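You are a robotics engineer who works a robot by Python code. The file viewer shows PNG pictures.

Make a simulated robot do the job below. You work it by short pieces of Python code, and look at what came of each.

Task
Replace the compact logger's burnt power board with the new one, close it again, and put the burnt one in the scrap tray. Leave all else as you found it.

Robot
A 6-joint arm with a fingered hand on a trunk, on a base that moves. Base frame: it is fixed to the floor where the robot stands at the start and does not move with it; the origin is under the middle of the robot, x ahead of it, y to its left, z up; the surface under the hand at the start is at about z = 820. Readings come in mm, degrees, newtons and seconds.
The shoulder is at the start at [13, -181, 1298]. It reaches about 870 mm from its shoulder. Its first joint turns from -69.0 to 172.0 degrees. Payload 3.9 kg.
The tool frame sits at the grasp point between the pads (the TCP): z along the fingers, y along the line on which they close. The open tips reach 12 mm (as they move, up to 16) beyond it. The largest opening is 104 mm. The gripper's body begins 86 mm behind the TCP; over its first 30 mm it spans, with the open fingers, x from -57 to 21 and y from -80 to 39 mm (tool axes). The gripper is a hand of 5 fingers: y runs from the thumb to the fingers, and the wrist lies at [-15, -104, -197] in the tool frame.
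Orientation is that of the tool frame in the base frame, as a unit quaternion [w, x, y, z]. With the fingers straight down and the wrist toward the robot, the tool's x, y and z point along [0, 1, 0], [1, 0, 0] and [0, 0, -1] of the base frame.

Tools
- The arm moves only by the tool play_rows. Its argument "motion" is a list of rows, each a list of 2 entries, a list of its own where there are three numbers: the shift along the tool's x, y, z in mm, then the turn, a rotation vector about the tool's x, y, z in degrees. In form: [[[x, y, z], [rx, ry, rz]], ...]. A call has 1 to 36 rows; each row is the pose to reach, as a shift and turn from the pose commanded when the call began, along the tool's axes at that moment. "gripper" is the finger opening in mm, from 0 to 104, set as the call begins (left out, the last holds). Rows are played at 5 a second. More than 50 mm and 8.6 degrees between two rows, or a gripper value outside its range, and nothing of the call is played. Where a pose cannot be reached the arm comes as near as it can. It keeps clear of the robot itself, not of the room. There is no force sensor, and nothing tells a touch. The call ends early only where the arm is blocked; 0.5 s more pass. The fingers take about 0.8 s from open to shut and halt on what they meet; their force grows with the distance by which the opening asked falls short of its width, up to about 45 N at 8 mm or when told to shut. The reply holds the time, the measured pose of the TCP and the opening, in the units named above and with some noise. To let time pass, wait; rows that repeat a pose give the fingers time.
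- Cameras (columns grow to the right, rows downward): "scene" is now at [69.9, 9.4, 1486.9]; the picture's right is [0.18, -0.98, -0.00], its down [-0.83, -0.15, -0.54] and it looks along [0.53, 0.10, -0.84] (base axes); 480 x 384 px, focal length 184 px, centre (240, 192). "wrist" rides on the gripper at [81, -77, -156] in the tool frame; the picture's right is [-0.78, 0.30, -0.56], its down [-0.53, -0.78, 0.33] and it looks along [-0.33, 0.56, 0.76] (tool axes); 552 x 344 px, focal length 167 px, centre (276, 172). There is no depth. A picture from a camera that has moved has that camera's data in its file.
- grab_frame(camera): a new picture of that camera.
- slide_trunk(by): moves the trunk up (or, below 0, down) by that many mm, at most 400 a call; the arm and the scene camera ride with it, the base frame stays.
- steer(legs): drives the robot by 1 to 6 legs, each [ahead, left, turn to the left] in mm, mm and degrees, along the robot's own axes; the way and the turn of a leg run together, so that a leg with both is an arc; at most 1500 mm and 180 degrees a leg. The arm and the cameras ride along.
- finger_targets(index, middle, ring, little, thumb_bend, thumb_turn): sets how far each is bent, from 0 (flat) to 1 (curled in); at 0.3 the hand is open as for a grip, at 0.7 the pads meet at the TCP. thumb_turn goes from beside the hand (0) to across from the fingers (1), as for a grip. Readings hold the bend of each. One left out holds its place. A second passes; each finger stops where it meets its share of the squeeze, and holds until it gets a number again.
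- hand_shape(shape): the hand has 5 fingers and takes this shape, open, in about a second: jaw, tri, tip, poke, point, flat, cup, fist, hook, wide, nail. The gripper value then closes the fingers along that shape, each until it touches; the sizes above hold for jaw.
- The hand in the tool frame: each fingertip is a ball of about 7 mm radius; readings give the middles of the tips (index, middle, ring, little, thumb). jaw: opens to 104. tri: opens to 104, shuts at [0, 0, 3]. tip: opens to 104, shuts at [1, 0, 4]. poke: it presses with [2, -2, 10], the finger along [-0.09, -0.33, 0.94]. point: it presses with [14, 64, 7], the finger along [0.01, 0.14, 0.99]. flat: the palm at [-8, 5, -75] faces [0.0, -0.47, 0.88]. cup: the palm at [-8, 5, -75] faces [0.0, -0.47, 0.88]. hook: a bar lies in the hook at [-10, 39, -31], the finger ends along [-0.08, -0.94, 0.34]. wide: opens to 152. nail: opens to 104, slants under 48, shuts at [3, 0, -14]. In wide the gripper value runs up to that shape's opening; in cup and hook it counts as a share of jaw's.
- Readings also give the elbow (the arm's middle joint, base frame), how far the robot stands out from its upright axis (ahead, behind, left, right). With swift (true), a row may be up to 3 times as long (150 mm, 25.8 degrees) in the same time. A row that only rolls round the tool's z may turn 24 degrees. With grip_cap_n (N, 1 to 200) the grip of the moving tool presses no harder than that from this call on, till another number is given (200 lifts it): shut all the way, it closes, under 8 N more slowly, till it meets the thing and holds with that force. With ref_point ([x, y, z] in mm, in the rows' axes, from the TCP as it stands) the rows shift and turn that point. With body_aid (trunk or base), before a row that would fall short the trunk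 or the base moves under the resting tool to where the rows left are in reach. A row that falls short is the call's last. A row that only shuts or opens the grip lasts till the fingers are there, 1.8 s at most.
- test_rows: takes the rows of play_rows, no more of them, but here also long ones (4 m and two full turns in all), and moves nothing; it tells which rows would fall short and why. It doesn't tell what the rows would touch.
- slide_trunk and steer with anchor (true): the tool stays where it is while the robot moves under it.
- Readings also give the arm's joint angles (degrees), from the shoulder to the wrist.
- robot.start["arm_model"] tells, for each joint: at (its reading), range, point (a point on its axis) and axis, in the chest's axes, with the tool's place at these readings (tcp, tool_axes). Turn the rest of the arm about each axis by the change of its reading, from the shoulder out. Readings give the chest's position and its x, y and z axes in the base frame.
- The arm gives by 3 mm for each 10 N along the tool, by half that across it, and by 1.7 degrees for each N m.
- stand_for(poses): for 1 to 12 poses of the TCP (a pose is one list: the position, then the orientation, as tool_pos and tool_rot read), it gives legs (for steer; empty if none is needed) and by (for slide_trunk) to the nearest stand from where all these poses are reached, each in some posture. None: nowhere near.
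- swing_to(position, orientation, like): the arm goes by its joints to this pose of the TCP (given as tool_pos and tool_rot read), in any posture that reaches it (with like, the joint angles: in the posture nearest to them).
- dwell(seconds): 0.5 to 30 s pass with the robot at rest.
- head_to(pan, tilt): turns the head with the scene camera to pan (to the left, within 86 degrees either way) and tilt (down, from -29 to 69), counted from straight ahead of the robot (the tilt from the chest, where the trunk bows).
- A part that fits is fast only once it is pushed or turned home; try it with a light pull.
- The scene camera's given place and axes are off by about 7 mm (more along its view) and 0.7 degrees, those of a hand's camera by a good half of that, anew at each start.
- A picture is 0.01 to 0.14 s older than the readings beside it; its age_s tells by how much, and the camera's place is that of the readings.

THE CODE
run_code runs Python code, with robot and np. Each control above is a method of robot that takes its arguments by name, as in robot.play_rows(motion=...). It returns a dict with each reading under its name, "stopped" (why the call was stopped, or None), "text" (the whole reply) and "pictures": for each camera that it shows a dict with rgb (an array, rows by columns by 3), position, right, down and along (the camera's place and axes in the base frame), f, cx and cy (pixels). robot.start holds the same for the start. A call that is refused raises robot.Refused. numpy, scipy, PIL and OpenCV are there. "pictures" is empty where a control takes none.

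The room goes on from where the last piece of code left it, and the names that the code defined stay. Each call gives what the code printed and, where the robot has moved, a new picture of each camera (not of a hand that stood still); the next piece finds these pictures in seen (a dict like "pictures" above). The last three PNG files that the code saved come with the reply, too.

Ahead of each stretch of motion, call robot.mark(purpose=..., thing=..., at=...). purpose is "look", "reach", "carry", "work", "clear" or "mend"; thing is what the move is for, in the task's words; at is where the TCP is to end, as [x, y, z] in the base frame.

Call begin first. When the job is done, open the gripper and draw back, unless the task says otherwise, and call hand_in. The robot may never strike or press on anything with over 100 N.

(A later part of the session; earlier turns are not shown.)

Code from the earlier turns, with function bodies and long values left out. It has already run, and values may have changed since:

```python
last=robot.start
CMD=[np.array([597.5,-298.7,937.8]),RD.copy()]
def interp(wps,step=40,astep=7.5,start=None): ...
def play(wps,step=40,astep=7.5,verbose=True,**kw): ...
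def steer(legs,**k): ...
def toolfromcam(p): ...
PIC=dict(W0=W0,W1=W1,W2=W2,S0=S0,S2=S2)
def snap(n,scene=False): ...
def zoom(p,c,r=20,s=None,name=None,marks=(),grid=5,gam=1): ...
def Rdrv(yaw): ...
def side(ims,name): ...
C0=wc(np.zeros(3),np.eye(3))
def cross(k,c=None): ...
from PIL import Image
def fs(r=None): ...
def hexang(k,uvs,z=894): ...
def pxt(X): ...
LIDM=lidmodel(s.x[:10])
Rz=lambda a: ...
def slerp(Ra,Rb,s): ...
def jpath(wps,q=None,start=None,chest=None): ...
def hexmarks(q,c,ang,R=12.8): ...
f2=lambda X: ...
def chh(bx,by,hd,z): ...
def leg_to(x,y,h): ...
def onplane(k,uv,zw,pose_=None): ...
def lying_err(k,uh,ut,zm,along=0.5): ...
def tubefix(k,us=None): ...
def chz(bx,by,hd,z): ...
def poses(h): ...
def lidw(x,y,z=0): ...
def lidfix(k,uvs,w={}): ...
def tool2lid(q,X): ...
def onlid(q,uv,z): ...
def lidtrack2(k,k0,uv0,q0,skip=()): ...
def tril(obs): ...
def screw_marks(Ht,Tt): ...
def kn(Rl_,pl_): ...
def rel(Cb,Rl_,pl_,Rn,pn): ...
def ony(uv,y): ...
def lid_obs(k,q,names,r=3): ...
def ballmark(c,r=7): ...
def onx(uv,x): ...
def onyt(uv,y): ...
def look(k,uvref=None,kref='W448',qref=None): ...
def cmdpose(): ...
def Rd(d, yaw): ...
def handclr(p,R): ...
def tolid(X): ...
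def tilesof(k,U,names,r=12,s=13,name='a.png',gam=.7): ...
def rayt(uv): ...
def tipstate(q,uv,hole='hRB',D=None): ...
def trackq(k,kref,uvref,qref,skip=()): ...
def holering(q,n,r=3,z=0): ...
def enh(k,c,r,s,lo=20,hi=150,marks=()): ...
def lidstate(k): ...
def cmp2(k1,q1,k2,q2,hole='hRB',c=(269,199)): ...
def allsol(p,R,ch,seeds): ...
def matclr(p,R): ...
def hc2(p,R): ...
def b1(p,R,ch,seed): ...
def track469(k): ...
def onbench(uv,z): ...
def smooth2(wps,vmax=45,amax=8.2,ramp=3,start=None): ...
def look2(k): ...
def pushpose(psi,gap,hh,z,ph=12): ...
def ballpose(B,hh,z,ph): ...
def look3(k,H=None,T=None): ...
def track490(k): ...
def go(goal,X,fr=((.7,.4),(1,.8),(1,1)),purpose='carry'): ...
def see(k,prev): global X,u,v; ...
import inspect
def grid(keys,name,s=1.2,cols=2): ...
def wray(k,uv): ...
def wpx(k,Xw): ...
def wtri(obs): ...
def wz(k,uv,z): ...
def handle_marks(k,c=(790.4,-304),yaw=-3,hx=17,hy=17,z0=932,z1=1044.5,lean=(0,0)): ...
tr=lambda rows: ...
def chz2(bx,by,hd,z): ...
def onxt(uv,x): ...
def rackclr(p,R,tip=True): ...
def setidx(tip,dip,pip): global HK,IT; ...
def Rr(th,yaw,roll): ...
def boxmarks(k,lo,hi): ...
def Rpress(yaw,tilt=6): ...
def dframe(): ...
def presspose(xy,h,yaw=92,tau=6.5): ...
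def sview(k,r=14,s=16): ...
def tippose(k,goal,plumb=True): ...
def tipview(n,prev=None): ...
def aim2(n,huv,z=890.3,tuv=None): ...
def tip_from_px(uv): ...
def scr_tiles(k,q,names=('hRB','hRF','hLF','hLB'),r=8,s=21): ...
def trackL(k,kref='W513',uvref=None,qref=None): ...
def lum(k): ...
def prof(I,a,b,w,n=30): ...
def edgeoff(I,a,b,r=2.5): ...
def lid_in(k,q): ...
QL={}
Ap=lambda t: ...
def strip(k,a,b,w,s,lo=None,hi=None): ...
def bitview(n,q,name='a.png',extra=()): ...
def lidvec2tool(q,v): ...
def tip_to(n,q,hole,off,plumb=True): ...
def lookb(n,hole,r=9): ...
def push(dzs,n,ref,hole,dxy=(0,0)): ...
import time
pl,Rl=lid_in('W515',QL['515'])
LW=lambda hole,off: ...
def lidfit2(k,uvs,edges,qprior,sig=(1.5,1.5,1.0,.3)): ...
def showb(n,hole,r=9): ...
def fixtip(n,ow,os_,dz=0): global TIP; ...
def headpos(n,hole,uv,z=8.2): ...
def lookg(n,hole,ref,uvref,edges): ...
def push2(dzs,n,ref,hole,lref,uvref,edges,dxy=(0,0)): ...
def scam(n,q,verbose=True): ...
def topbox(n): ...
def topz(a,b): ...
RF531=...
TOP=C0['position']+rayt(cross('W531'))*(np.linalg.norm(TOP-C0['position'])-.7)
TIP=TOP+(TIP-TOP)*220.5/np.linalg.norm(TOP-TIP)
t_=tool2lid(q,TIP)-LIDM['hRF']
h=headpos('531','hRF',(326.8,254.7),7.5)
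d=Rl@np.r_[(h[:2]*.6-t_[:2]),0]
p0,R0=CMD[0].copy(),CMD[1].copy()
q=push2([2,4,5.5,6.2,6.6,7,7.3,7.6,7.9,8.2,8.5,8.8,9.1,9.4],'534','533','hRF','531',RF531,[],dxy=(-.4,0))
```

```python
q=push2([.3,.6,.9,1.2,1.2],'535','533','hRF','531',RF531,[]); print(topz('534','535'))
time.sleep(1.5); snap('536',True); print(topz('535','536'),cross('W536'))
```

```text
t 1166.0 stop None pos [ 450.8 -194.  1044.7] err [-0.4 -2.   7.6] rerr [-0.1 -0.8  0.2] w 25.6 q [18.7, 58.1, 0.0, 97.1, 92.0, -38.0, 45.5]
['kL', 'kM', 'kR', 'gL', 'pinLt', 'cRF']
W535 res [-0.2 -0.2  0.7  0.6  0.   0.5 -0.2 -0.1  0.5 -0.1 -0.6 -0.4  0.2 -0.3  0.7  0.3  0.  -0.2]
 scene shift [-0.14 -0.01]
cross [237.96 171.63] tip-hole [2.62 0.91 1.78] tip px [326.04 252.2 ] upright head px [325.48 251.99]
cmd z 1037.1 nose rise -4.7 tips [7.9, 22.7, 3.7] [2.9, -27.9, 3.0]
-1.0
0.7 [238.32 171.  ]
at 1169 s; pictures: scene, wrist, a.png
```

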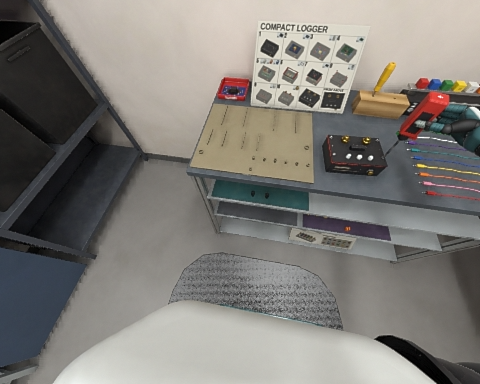

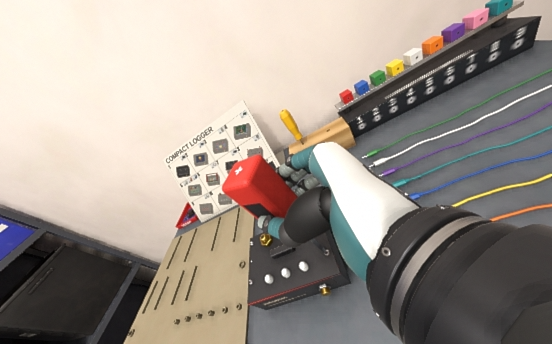

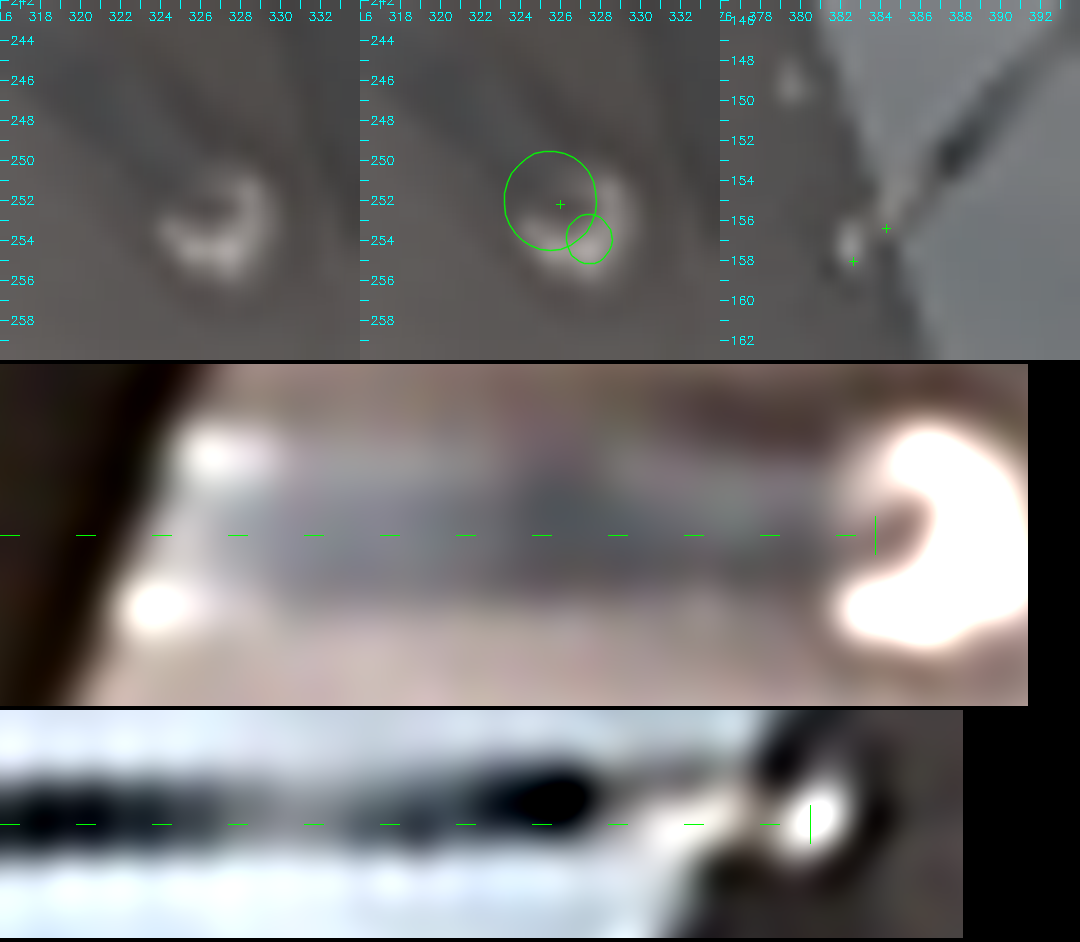

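```python
p0,R0=CMD[0].copy(),CMD[1].copy()
robot.mark(purpose='carry', thing='red screwdriver', at=[790,-304,1080])
wp=[(np.r_[p0[:2],1062],R0),(np.array([475,-192,1088.]),R0),(np.array([528,-192,1094.]),R0)]
rows=smooth2(wp,vmax=28,ramp=2); print(len(rows),tr(rows)[:24]); play(rows); snap('537',True); print(cross('W537'))
a_=np.hstack([zoom(k,c,(36,24),s=9,gam=.7) for k,c in (('S29',(356,153)),('S537',(356,154)))])
b_=np.hstack([zoom(k,c,(54,54),s=6,gam=.7) for k,c in (('W29',(300,295)),('W537',(302,295)))])
Image.fromarray(np.vstack([a_,b_])).save('a.png')
```

```text
6 every row is in reach
fi
t 1171.1 stop None pos [ 527.7 -191.7 1095.4] err [-0.3  0.3  1.4] rerr [0.2 0.1 0.5] w 25.3 q [44.0, 42.0, 0.0, 80.9, 76.8, -57.6, 44.1]
[238.67 171.07]
at 1171 s; pictures: scene, wrist, a.png
```

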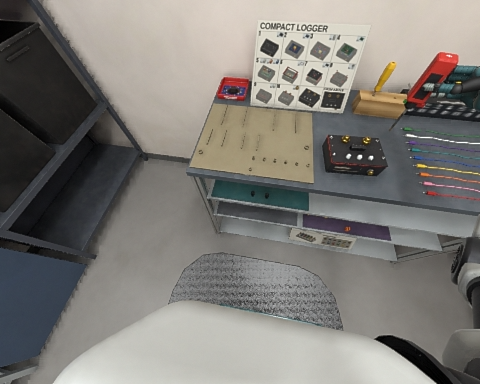

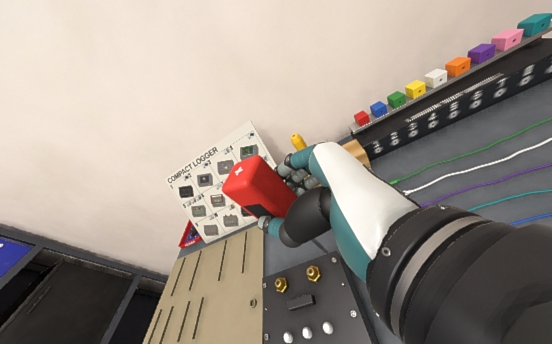

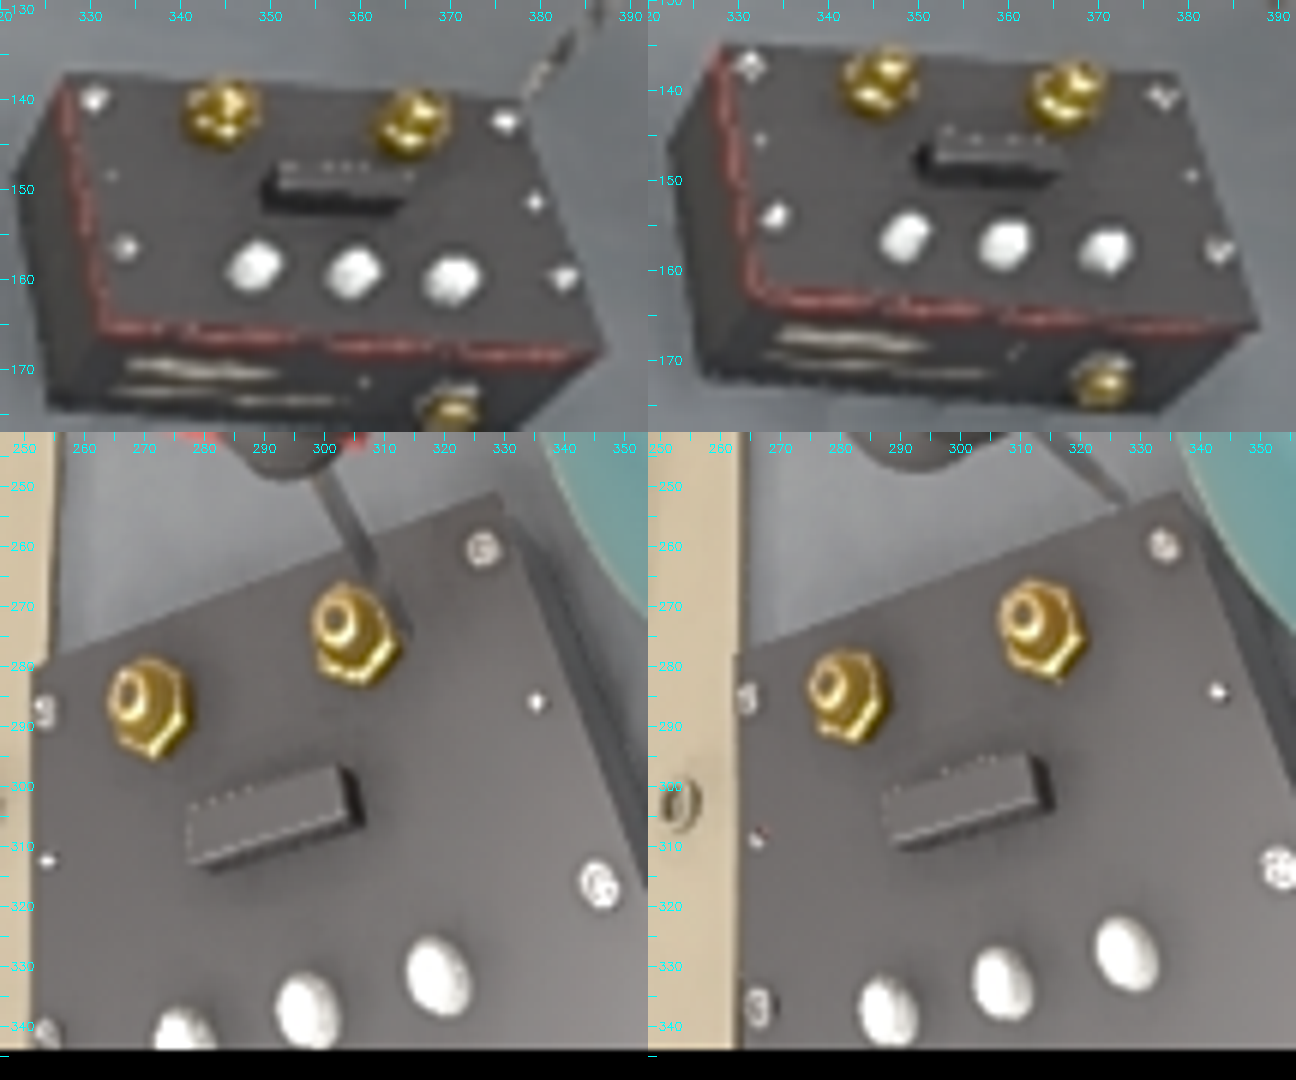

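```python
QL['537']=trackL('W537'); TOP=C0['position']+rayt(cross('W537'))*(np.linalg.norm(TOP-C0['position'])-1); TIP=tip_from_px((328.2,253.4)); TIP=TOP+(TIP-TOP)*220.5/np.linalg.norm(TOP-TIP)
print(TOP,TIP); showb('537','hRB')
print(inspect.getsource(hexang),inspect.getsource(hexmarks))
ims=[zoom(k,c,(13,13),s=16,gam=.8) for k,c in (('W29',(271,286)),('W513',(271,286)),('W515',(271,283)),('W29',(305,274)),('W513',(305,274)),('W515',(305,269)))]
Image.fromarray(np.vstack([np.hstack(ims[:3]),np.hstack(ims[3:])])).save('b.png')
```

```text
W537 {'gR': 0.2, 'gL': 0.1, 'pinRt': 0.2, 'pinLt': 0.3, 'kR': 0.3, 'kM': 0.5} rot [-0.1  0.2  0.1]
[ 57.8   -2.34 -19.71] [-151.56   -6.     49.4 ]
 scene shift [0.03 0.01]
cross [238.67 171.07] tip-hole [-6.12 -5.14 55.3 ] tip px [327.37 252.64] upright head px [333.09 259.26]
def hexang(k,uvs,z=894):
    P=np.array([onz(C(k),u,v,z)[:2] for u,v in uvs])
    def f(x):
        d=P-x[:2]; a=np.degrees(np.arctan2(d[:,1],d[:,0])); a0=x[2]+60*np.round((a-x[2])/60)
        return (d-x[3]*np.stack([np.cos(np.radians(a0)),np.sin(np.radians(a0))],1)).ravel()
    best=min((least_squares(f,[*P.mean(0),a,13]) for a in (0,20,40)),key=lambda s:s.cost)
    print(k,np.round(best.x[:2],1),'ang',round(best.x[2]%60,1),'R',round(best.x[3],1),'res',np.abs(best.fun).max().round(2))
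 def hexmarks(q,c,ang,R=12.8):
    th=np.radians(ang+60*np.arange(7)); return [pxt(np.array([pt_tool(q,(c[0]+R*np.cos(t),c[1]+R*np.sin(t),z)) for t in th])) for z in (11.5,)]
at 1171 s; pictures: a.png, b.png
```

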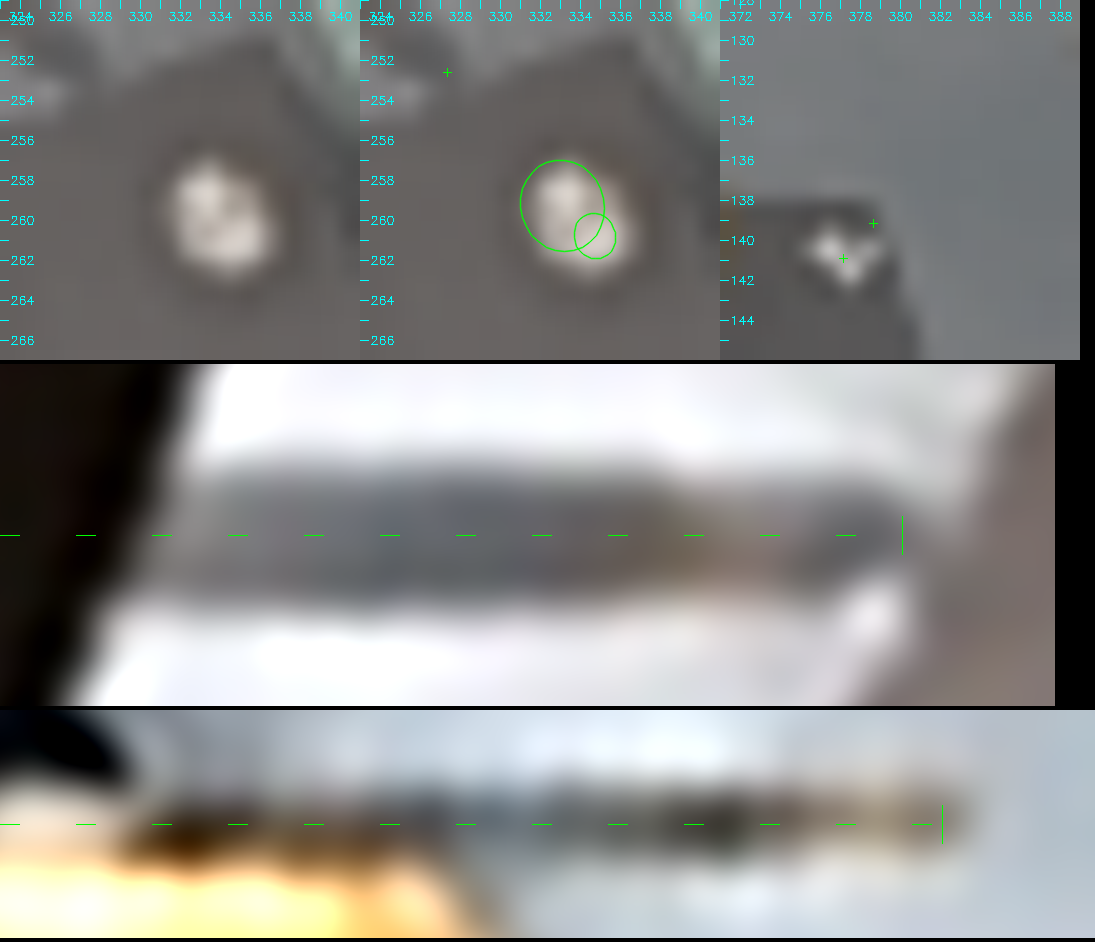

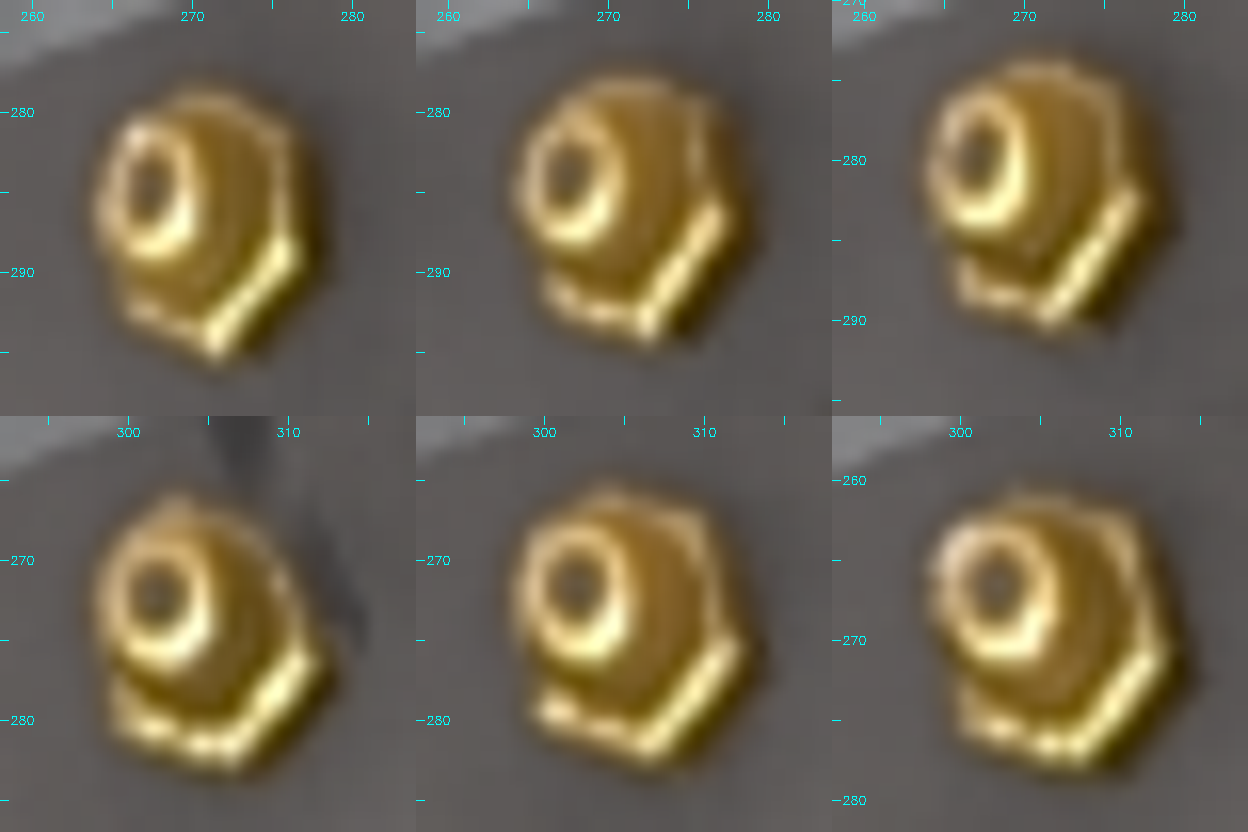

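```python
fixtip('537',0,-.1,dz=-1)
robot.mark(purpose='carry', thing='red screwdriver', at=[791,-304,1068])
steer([leg_to(0,120,0)])
RD=Rdrv(-3); HOLEw=np.array([790.4,-304,888.8]); PD=HOLEw+[0,0,14]-RD@TIP; print(PD,RD.round(2))
p0,R0=CMD[0].copy(),CMD[1].copy()
wp=[(np.array([730,-288,1092.]),slerp(R0,RD,.62)),(PD+[-6,0,14],RD),(PD,RD)]
for (p,R),o in list(zip(interp(wp,25,6),jpath(wp)))[::2]: print(p.round(),'tip',(p+R@TIP).round(),o[1:])
rows=smooth2(wp,vmax=32,amax=7.5); t=tr(rows); print(len(rows),t[:24])
if t.startswith('every'):
    play(rows,astep=8.55); snap('538',True); print(cross('W538'))
    c=pxt(TIP)[0]; side([zoom('W538',c-[2,2],(16,16),s=20,grid=1,gam=.9,marks=[c,wpx('W538',HOLEw)[0]]),zoom('W538',(262,192),(42,42),s=7,gam=.8)],'a.png')
```

```text
tip shift [-0.29 -0.17] px [327.75 252.99]
None [-3.3, 118.6, 0.3] [663.1, -256.6, 1096.7] [-0.305, 0.684, 0.443, 0.493] [706.0, 322.0, 296.0, 564.0] [-13.3, 117.8, 1201.9]
[ 790.9  -307.43 1063.29] [[ 0.31 -0.05  0.95]
 [-0.   -1.   -0.06]
 [ 0.95  0.02 -0.31]]
[ 671. -261. 1096.] tip [ 667. -262.  936.] ([43, 41, 83, 70, -54, 50], (156, 'bench', 0))
[ 688. -269. 1095.] tip [ 684. -269.  934.] ([41, 36, 86, 51, -50, 63], (138, 'bench', 0))
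[ 705. -276. 1094.] tip [ 701. -276.  933.] ([42, 30, 86, 32, -49, 75], (111, 'logger', 2))
[ 722. -284. 1093.] tip [ 719. -283.  932.] ([44, 24, 82, 12, -48, 86], (90, 'logger', 2))
[ 741. -292. 1089.] tip [ 739. -290.  929.] ([47, 18, 75, -7, -46, 97], (78, 'logger', 1))
[ 763. -300. 1083.] tip [ 762. -297.  923.] ([52, 13, 62, -28, -43, 113], (73, 'logger', 1))
[ 785. -307. 1077.] tip [ 784. -304.  917.] ([60, 10, 45, -49, -42, 133], (85, 'logger', 1))
13 every row is in reach
fi
t 1177.1 stop None pos [ 790.9 -307.6 1063.5] err [ 0.  -0.2  0.2] rerr [ 0.1  0.2 -0. ] w 25.1 q [59.6, 9.9, 0.0, 42.5, -51.1, -41.0, 136.1]
[240.65 173.13]
at 1177 s; pictures: scene, wrist, a.png
```

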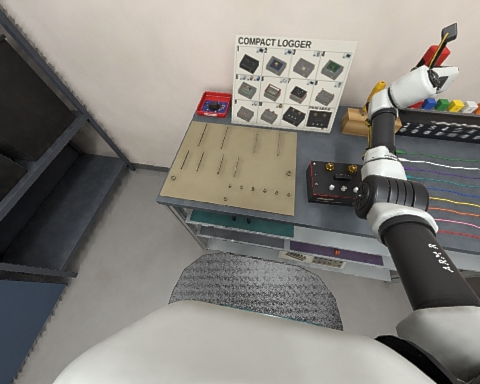

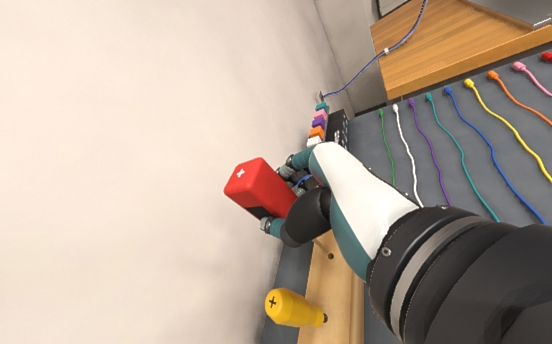

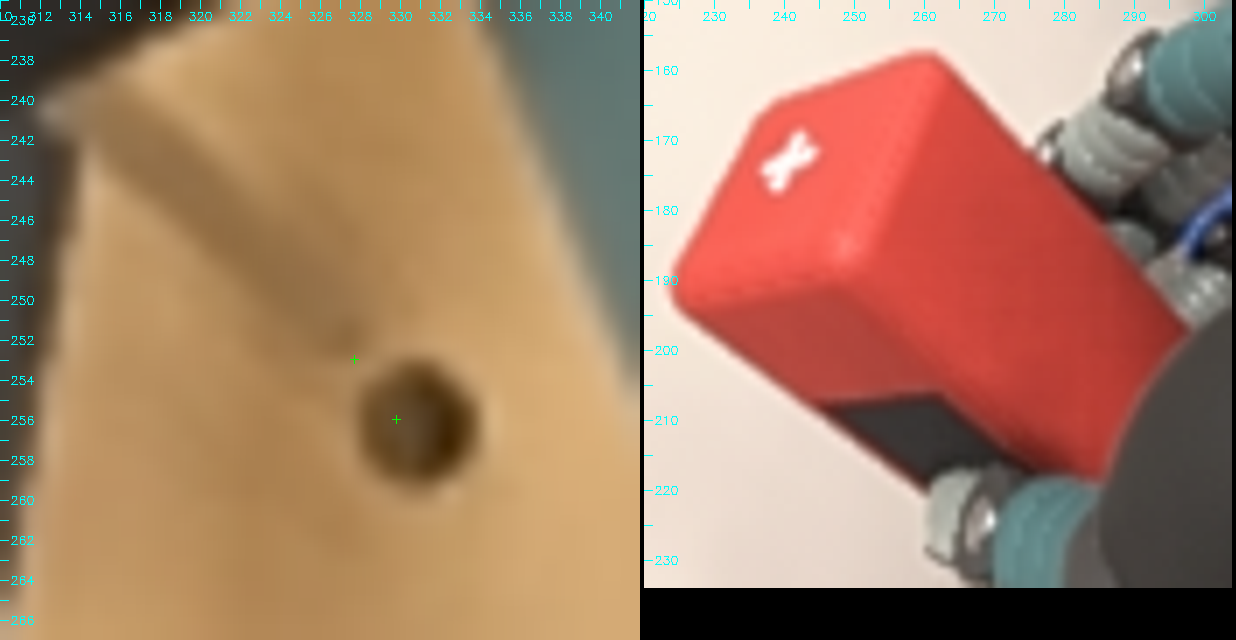

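```python
TOP=C0['position']+rayt(cross('W538'))*(np.linalg.norm(TOP-C0['position'])+1); TIP=tip_from_px((329.3,253.0)); print(np.linalg.norm(TOP-TIP))
p,R=toolfromcam(PIC['W538']); g=wz('W538',(330.9,256.2),888.8); print('hole',g,'tip',p+R@TIP,'top',p+R@TOP)
def crossyaw(k,z):
    c=cross(k); im=PIC[k]['rgb'].astype(float); x0,y0=int(c[0]-8),int(c[1]-8); w=np.clip(im[y0:y0+16,x0:x0+16,1]-150,0,None); Xg,Yg=np.meshgrid(np.arange(x0,x0+16)+.5,np.arange(y0,y0+16)+.5)
    m=(np.hypot(Xg-c[0],Yg-c[1])<5.8)&(w>0); c0=wz(k,c,z); P=np.array([wz(k,(a,b),z)-c0 for a,b in zip(Xg[m],Yg[m])]); zz=P[:,0]+1j*P[:,1]
    return round(float(np.degrees(np.angle((w[m]*zz**4/np.abs(zz)**2).sum()))/4),1)
for k,z in (('W8',1044.5),('W26',1044.5),('W502',1044.5),('W538',(p+R@TOP)[2])): print(k,crossyaw(k,z))
```

```text
219.4492091471655
hole [ 788.47 -303.86  888.8 ] tip [ 786.6  -305.13  901.13] top [ 789.53 -304.54 1120.56]
W8 -4.2
W26 -2.8
W502 -0.6
W538 4.2
at 1177 s; pictures: none, as the robot has not moved
```

```python
pg,Rg=tippose('W538',g+[0,0,4]); tc=pg+Rg@TIP; Rg=Rz(-7)@Rg; pg=tc-Rg@TIP
print(jpath([(pg,Rg),(pg-[0,0,68],Rg)])[-1]); t=tr([(pg,Rg),(pg-[0,0,30],Rg),(pg-[0,0,68],Rg)]); print(t[:24])
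if t.startswith('every'):
    p0,R0=CMD[0].copy(),CMD[1].copy(); Rm=slerp(R0,Rg,.6)
    play([(tc+[-.5,-.3,5]-Rm@TIP,Rm,60),(pg+[0,0,1],Rg,60),(pg,Rg,60)]); snap('539',True); print(cross('W539'))
    c=pxt(TIP)[0]; zoom('W539',c-[2,2],(16,16),s=24,grid=1,gam=.9,marks=[c],name='a.png'); p,R=toolfromcam(PIC['W539']); print(p+R@TIP)
```

```text
(np.float64(0.0), [61, 9, 21, -76, -39, 168], (29, 'glands', 5))
every row is in reach
fi
t 1178.2 stop None pos [ 790.5 -307.2 1054.9] err [ 0.3 -0.6 -0.1] rerr [-0.1 -0.1  0. ] w 25.4 q [62.0, 8.3, 0.0, 34.7, -63.2, -44.6, 149.8]
[242.11 168.55]
a.png origin 311 235 scale 24
[ 790.43 -305.43  893.7 ]
at 1178 s; pictures: scene, wrist, a.png
```

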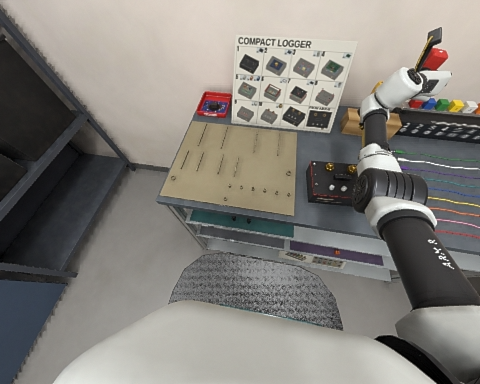

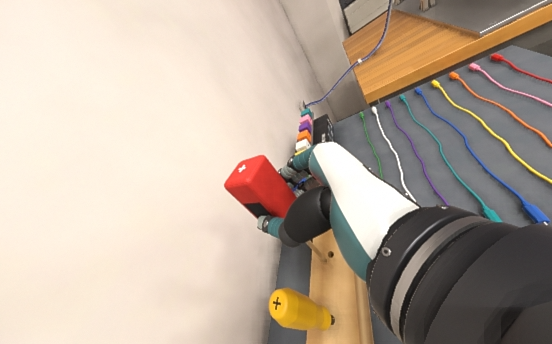

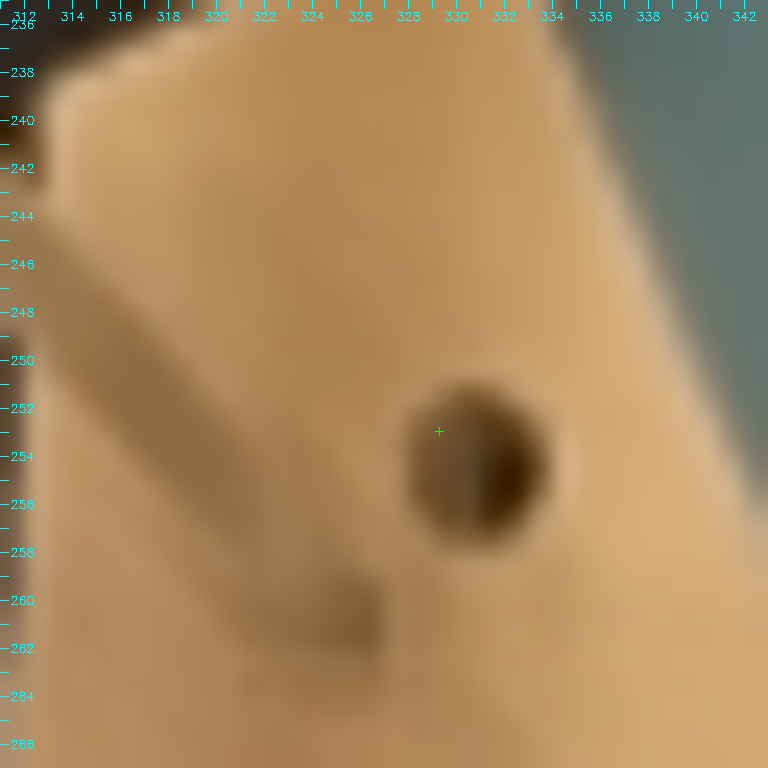

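```python
fs(); print(last['fingertips']); snap('540',True); print(cross('W540'))
TOP=C0['position']+rayt(cross('W540'))*np.linalg.norm(TOP-C0['position'])
def tip_len(uv,L=220.2):
    o=C0['position']; d=rayt(uv); b=d@(o-TOP); s=-b+np.sqrt(b*b-(np.sum((o-TOP)**2)-L*L)); return o+d*s
TIP=tip_len((326.6,262)); p,R=toolfromcam(PIC['W540']); g=wz('W540',(330.8,254.4),888.8); print('hole',g,'tip',p+R@TIP,'top',p+R@TOP,crossyaw('W540',(p+R@TOP)[2]))
c=pxt(TIP)[0]; side([enh('W540',c-[2,5],(16,16),20,lo=70,hi=220,marks=[c]),zoom('W540',(268,195),(46,46),s=7,gam=.8)],'a.png')
```

```text
t 1178.2 p [790.5, -307.2, 1054.9] w 25.4 bend [0.58, 0.59, 0.6, 0.63, 0.55, 1.0] I [ 3.7 23.2  3.8] M [-11.1  22.1   3.9] T [  2.4 -27.5   3.2]
[[3.7, 23.2, 3.8], [-11.1, 22.1, 3.9], [-28.5, 20.6, -0.2], [-43.0, 18.4, -12.4], [2.4, -27.5, 3.2]]
[242.12 168.56]
hole [ 789.84 -304.83  888.8 ] tip [ 794.84 -290.88  895.59] top [ 787.32 -307.95 1115.  ] -14.8
at 1178 s; pictures: a.png
```

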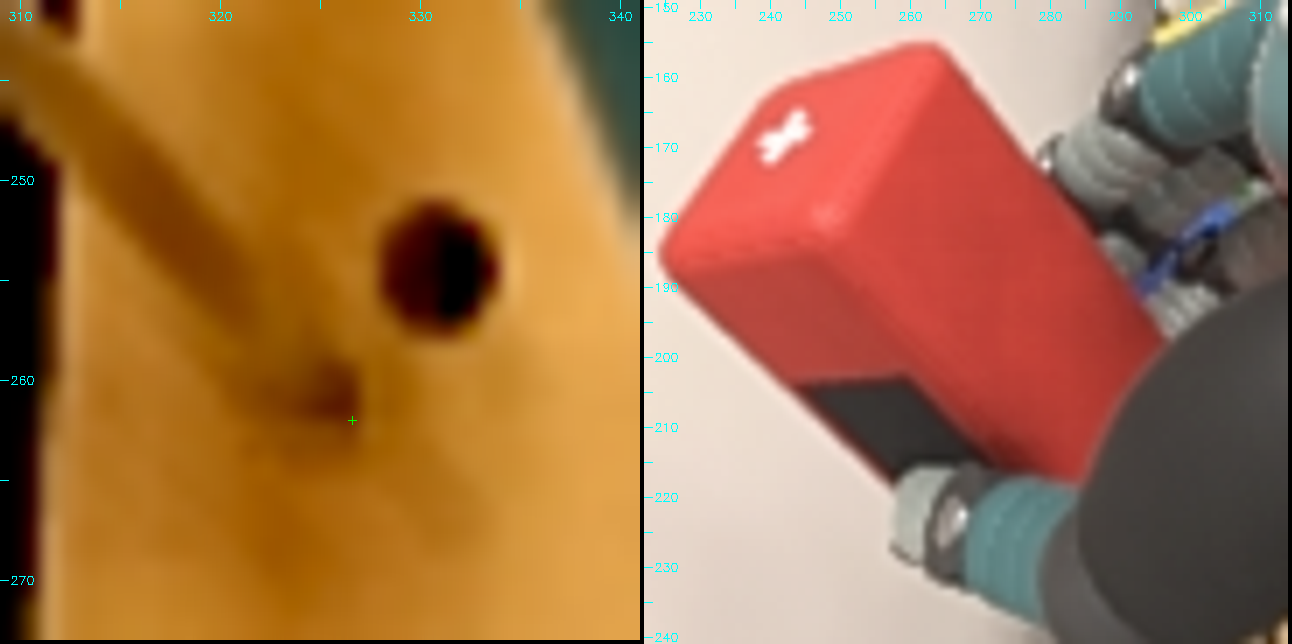

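```python
TIP=tip_len((325.6,260.8)); print(p+R@TIP)
pg,Rg=tippose('W540',g+[0,0,6]); tc=pg+Rg@TIP; Rg=Rz(8)@Rg; pg=tc-Rg@TIP; print(pg,jpath([(pg,Rg),(pg-[0,0,68],Rg)])[-1])
p0,R0=CMD[0].copy(),CMD[1].copy(); t0=p0+R0@TIP
rows=[(t0+(tc-t0)*s+[0,0,dz]-slerp(R0,Rg,s)@TIP,slerp(R0,Rg,s),60) for s,dz in ((.15,1),(.45,2),(.78,1),(1,0))]
play(rows); snap('541',True); print(cross('W541')); p,R=toolfromcam(PIC['W541']); print(p+R@TIP,crossyaw('W541',(p+R@TOP)[2]))
c=pxt(TIP)[0]; side([enh('W541',c-[2,5],(16,16),20,lo=50,hi=220,marks=[c]),zoom('W541',(268,195),(46,46),s=7,gam=.8)],'a.png')
```

```text
[ 796.53 -292.74  895.52]
[ 790.91 -307.53 1055.1 ] (np.float64(0.0), [57, 11, 29, -71, -32, 157], (22, 'glands', 5))
t 1179.5 stop None pos [ 790.3 -308.8 1055.4] err [-0.6 -1.3  0.3] rerr [ 0.2 -0.2  0. ] w 26.0 q [58.5, 10.4, 0.0, 41.5, -55.1, -38.5, 136.9]
[241.76 170.52]
[ 788.43 -303.41  893.11] 0.6
at 1180 s; pictures: scene, wrist, a.png
```

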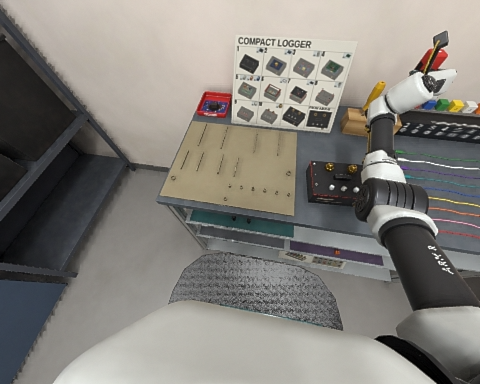

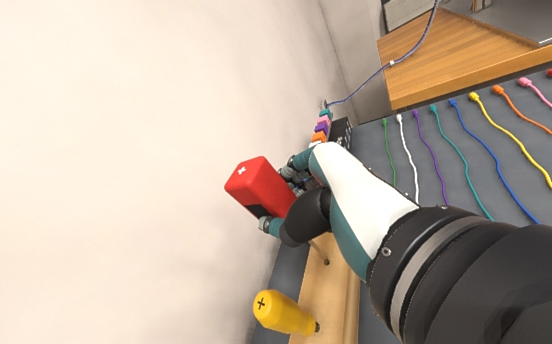

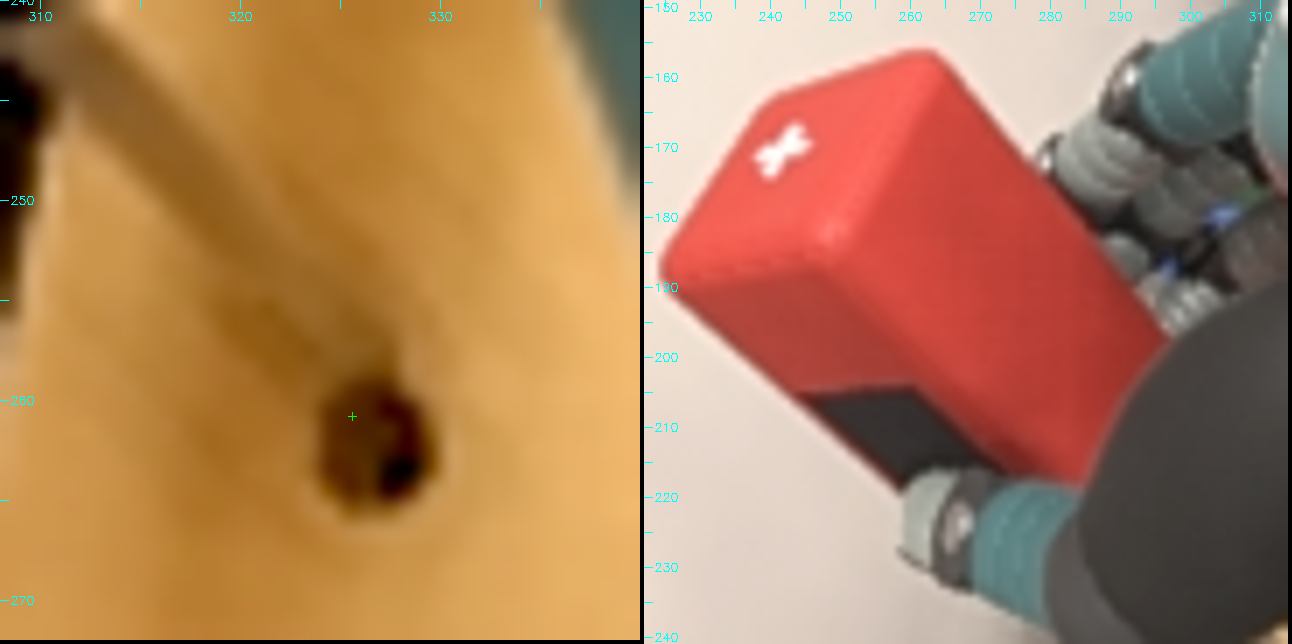

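```python
TOP=C0['position']+rayt(cross('W541'))*np.linalg.norm(TOP-C0['position']); TIP=tip_len((327.3,258.3))
g=wz('W541',(326.8,262.3),888.8); t_=p+R@TIP; print('hole',g,'tip',t_,'top',p+R@TOP)
p0,R0=CMD[0].copy(),CMD[1].copy(); d=g-t_; d[2]=-1
play([(p0+d*s,R0,60) for s in (.3,.7,1)]); snap('542',True); print(cross('W542')); p,R=toolfromcam(PIC['W542']); print(p+R@TIP,crossyaw('W542',(p+R@TOP)[2]))
c=pxt(TIP)[0]; side([enh('W542',c-[2,5],(16,16),20,lo=50,hi=220,marks=[c]),zoom('W542',(268,195),(46,46),s=7,gam=.8)],'a.png')
```

```text
hole [ 787.93 -302.75  888.8 ] tip [ 786.52 -308.05  892.07] top [ 789.04 -303.65 1112.21]
t 1180.6 stop None pos [ 792.  -303.  1053.7] err [-0.3 -0.8 -0.4] rerr [ 0.2 -0.2  0. ] w 25.4 q [58.6, 9.9, 0.0, 41.1, -56.1, -38.6, 137.7]
[241.21 171.01]
[ 789.34 -301.54  891.29] 4.1
at 1181 s; pictures: scene, wrist, a.png
```

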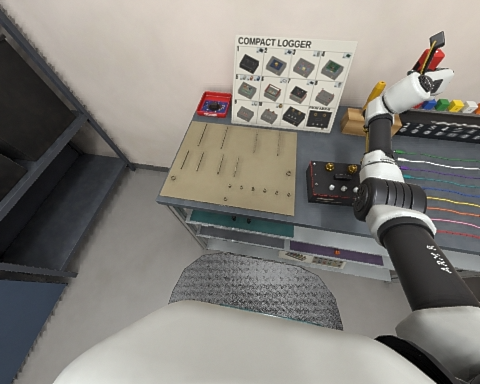

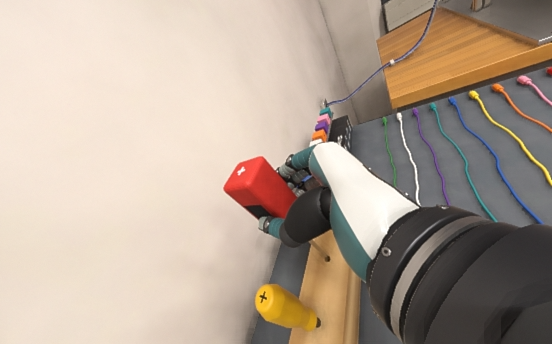

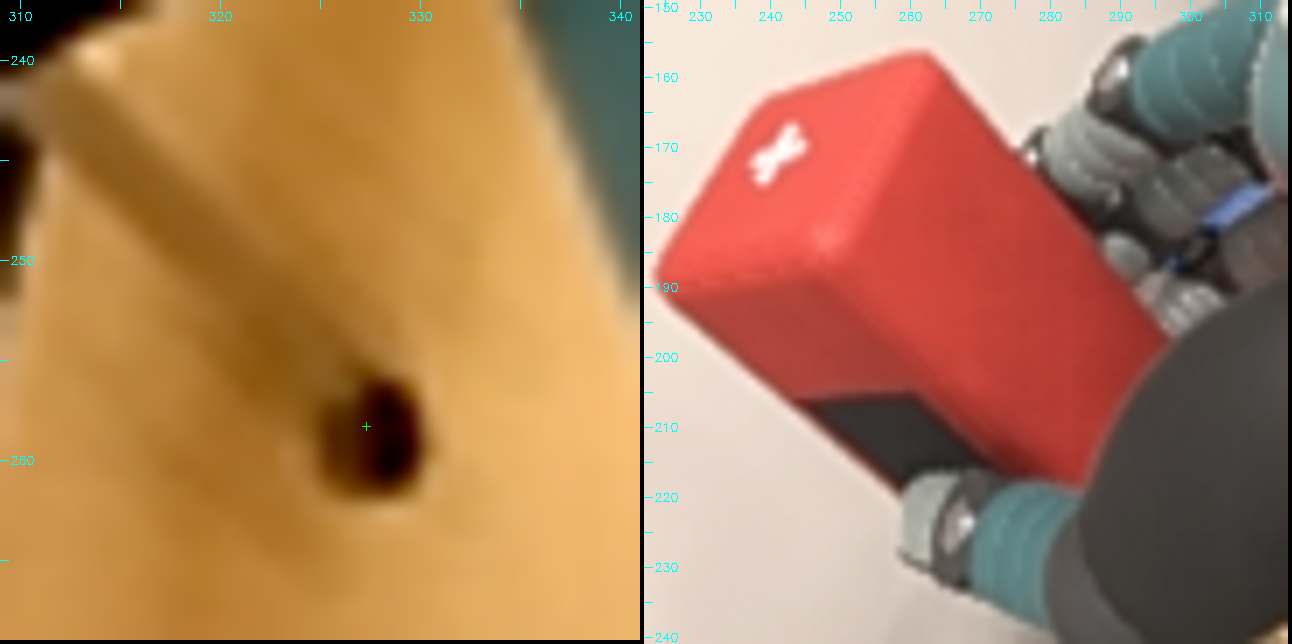

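```python
p0,R0=CMD[0].copy(),CMD[1].copy()
play([(p0+[-.5,.6,-z],R0,60) for z in (2,5,8,12)]); snap('543',True); print(cross('W543')); p,R=toolfromcam(PIC['W543']); print(p+R@TIP,crossyaw('W543',(p+R@TOP)[2]))
c=pxt(TIP)[0]; side([enh('W543',c-[2,5],(16,16),20,lo=50,hi=220,marks=[c]),zoom('W543',(268,195),(46,46),s=7,gam=.8)],'a.png')
```

```text
t 1181.9 stop None pos [ 792.8 -301.6 1042.7] err [1.  0.  0.6] rerr [ 0.3 -0.2  0.1] w 25.4 q [57.9, 9.9, 0.0, 39.9, -58.0, -37.7, 140.3]
[240.96 171.25]
[ 790.03 -301.16  880.65] 0.9
at 1182 s; pictures: scene, wrist, a.png
```

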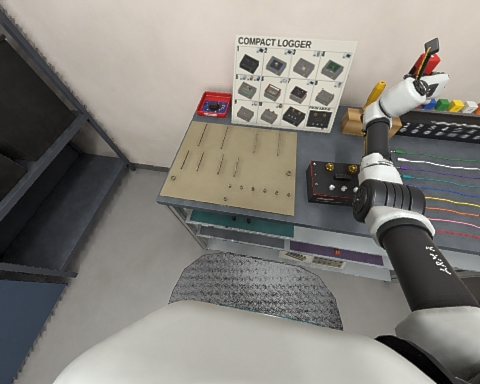

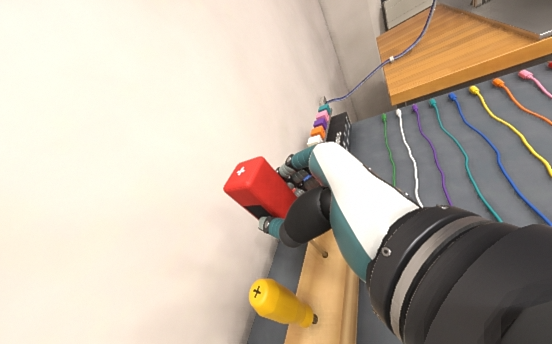

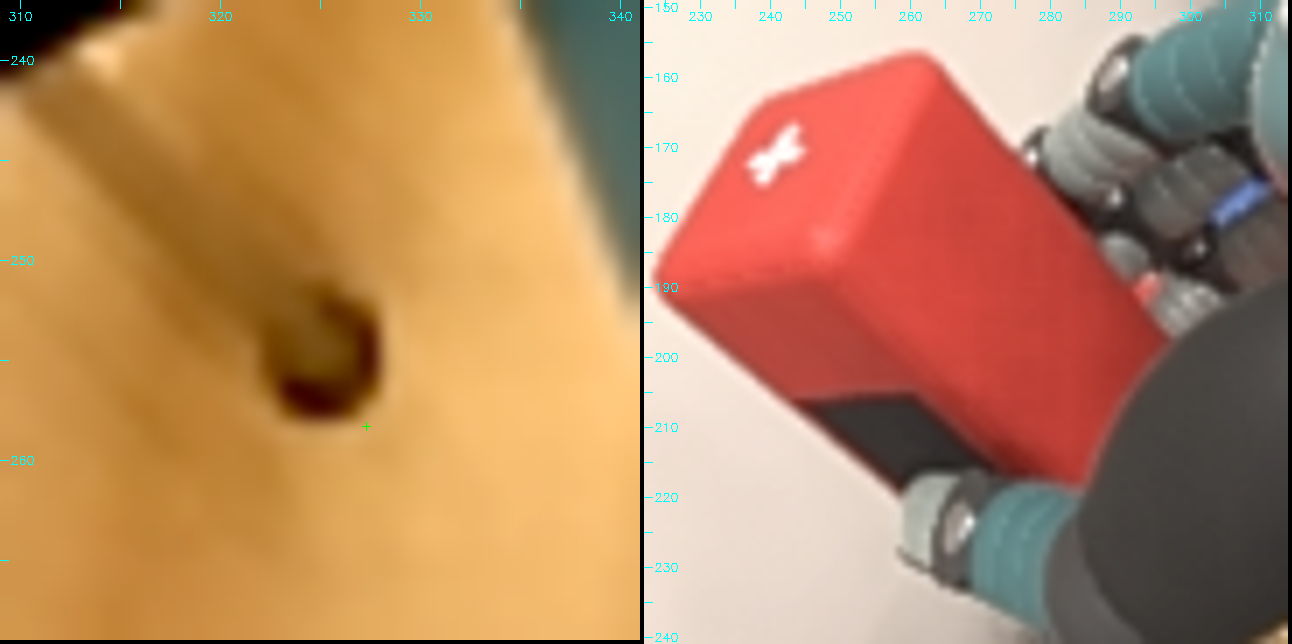

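```python
p0,R0=CMD[0].copy(),CMD[1].copy(); tc=p0+R0@TIP; Rg=Rz(-3)@R0; pe=tc+[-.3,-.3,-55]-Rg@TIP
rows=smooth2([(pe,Rg)],vmax=16,ramp=2); print(len(rows),jpath([(pe,Rg)])[-1]); t=tr(rows); print(t[:24])
if t.startswith('every'):
    play(rows); snap('544'); print(cross('W544')); p,R=toolfromcam(PIC['W544']); print(p+R@TIP,p+R@TOP)
for k in PIC:
    if k[0]=='W':
        p,R=toolfromcam(PIC[k])
        if np.linalg.norm(p-[509,-72,900])<18 and R[2,2]<-.8: print(k,p.round(0),'yaw',np.degrees(np.arctan2(R[1,1],R[0,1])).round(0),R[:,2].round(2))
```

```text
6 (np.float64(0.0), [59, 10, 27, -75, -35, 161], (23, 'glands', 5))
every row is in reach
fi
t 1183.6 stop None pos [ 790.9 -302.4  987.7] err [-0.6 -0.3  0.6] rerr [-0.1  0.2 -0.2] w 25.4 q [58.2, 9.8, 0.0, 28.0, -73.7, -35.9, 159.3]
[241.17 170.45]
[ 786.47 -302.42  826.14] [ 789.88 -296.58 1046.23]
W158 [506. -71. 895.] yaw -86.0 [-0. -0. -1.]
W159 [506. -71. 895.] yaw -86.0 [-0. -0. -1.]
W160 [504. -69. 895.] yaw -86.0 [-0.01  0.   -1.  ]
W161 [504. -69. 895.] yaw -86.0 [-0.01  0.   -1.  ]
W162 [504. -69. 895.] yaw -86.0 [-0.01  0.   -1.  ]
W163 [502. -73. 894.] yaw -86.0 [-0.01 -0.   -1.  ]
W164 [509. -70. 914.] yaw -104.0 [-0. -0. -1.]
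W165 [509. -71. 897.] yaw -104.0 [-0.01 -0.   -1.  ]
W166 [506. -70. 895.] yaw -104.0 [-0. -0. -1.]
W167 [506. -70. 895.] yaw -104.0 [-0.01 -0.   -1.  ]
W168 [506. -71. 896.] yaw -52.0 [-0.01 -0.   -1.  ]
W169 [509. -72. 895.] yaw -0.0 [ 0.   -0.01 -1.  ]
W170 [509. -72. 896.] yaw 0.0 [-0. -0. -1.]
W171 [509. -72. 896.] yaw 0.0 [-0. -0. -1.]
W172 [508. -73. 903.] yaw 0.0 [-0. -0. -1.]
W173 [510. -73. 896.] yaw 0.0 [ 0. -0. -1.]
W174 [506. -70. 895.] yaw -109.0 [-0.01  0.   -1.  ]
W175 [506. -72. 894.] yaw -72.0 [-0. -0. -1.]
W176 [508. -72. 895.] yaw -111.0 [-0.   -0.01 -1.  ]
W177 [510. -71. 899.] yaw -112.0 [ 0. -0. -1.]
W178 [508. -72. 897.] yaw -112.0 [-0.  0. -1.]
W242 [503. -75. 894.] yaw -98.0 [ 0.02  0.14 -0.99]
W343 [504. -71. 890.] yaw -88.0 [ 0.   -0.05 -1.  ]
W344 [504. -70. 885.] yaw -88.0 [ 0.   -0.04 -1.  ]
at 1184 s; pictures: scene, wrist
```

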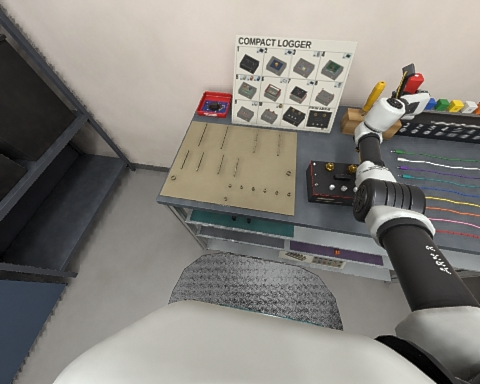

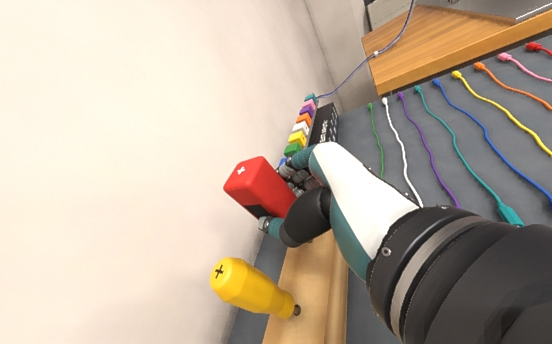

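```python
p0,R0=CMD[0].copy(),CMD[1].copy()
robot.mark(purpose='clear', thing='red screwdriver', at=[715,-296,1030])
play([(p0+[0,-1,-.5],R0,60)]*4+[(p0+np.array(d),R0,60) for d in ((-8,0,2),(-26,2,10),(-50,4,24),(-68,6,37),(-75,7,42))],gripper=68); snap('545',True); fs()
k='W545'; uv=wpx(k,[790,-304,965.])[0]
side([zoom(k,uv,(60,55),s=6,gam=.8,marks=handle_marks(k,c=(788.5,-303),hx=20,z0=938)),zoom('W5',wpx('W5',[790,-304,965.])[0],(55,55),s=6,gam=.8)],'a.png')
ims=[zoom(k,(272,205),(45,45),s=5,gam=.8) for k in ('W172','W173','W174','W175','W176','W178')]
Image.fromarray(np.vstack([np.hstack(ims[:3]),np.hstack(ims[3:])])).save('b.png')
```

```text
t 1186.3 stop None pos [ 715.  -294.9 1027.4] err [-1.5  0.2 -1.7] rerr [-0.1  0.2 -0. ] w 69.0 q [41.9, 9.4, 0.0, 68.1, -49.8, -49.7, 129.6]
t 1186.3 p [715.0, -294.9, 1027.4] w 69.0 bend [0.43, 0.44, 0.44, 0.44, 0.44, 0.99] I [ 5.6 41.3  4.1] M [-11.6  41.5   3.5] T [  0.2 -42.    2.2]
at 1186 s; pictures: scene, wrist, a.png, b.png
```

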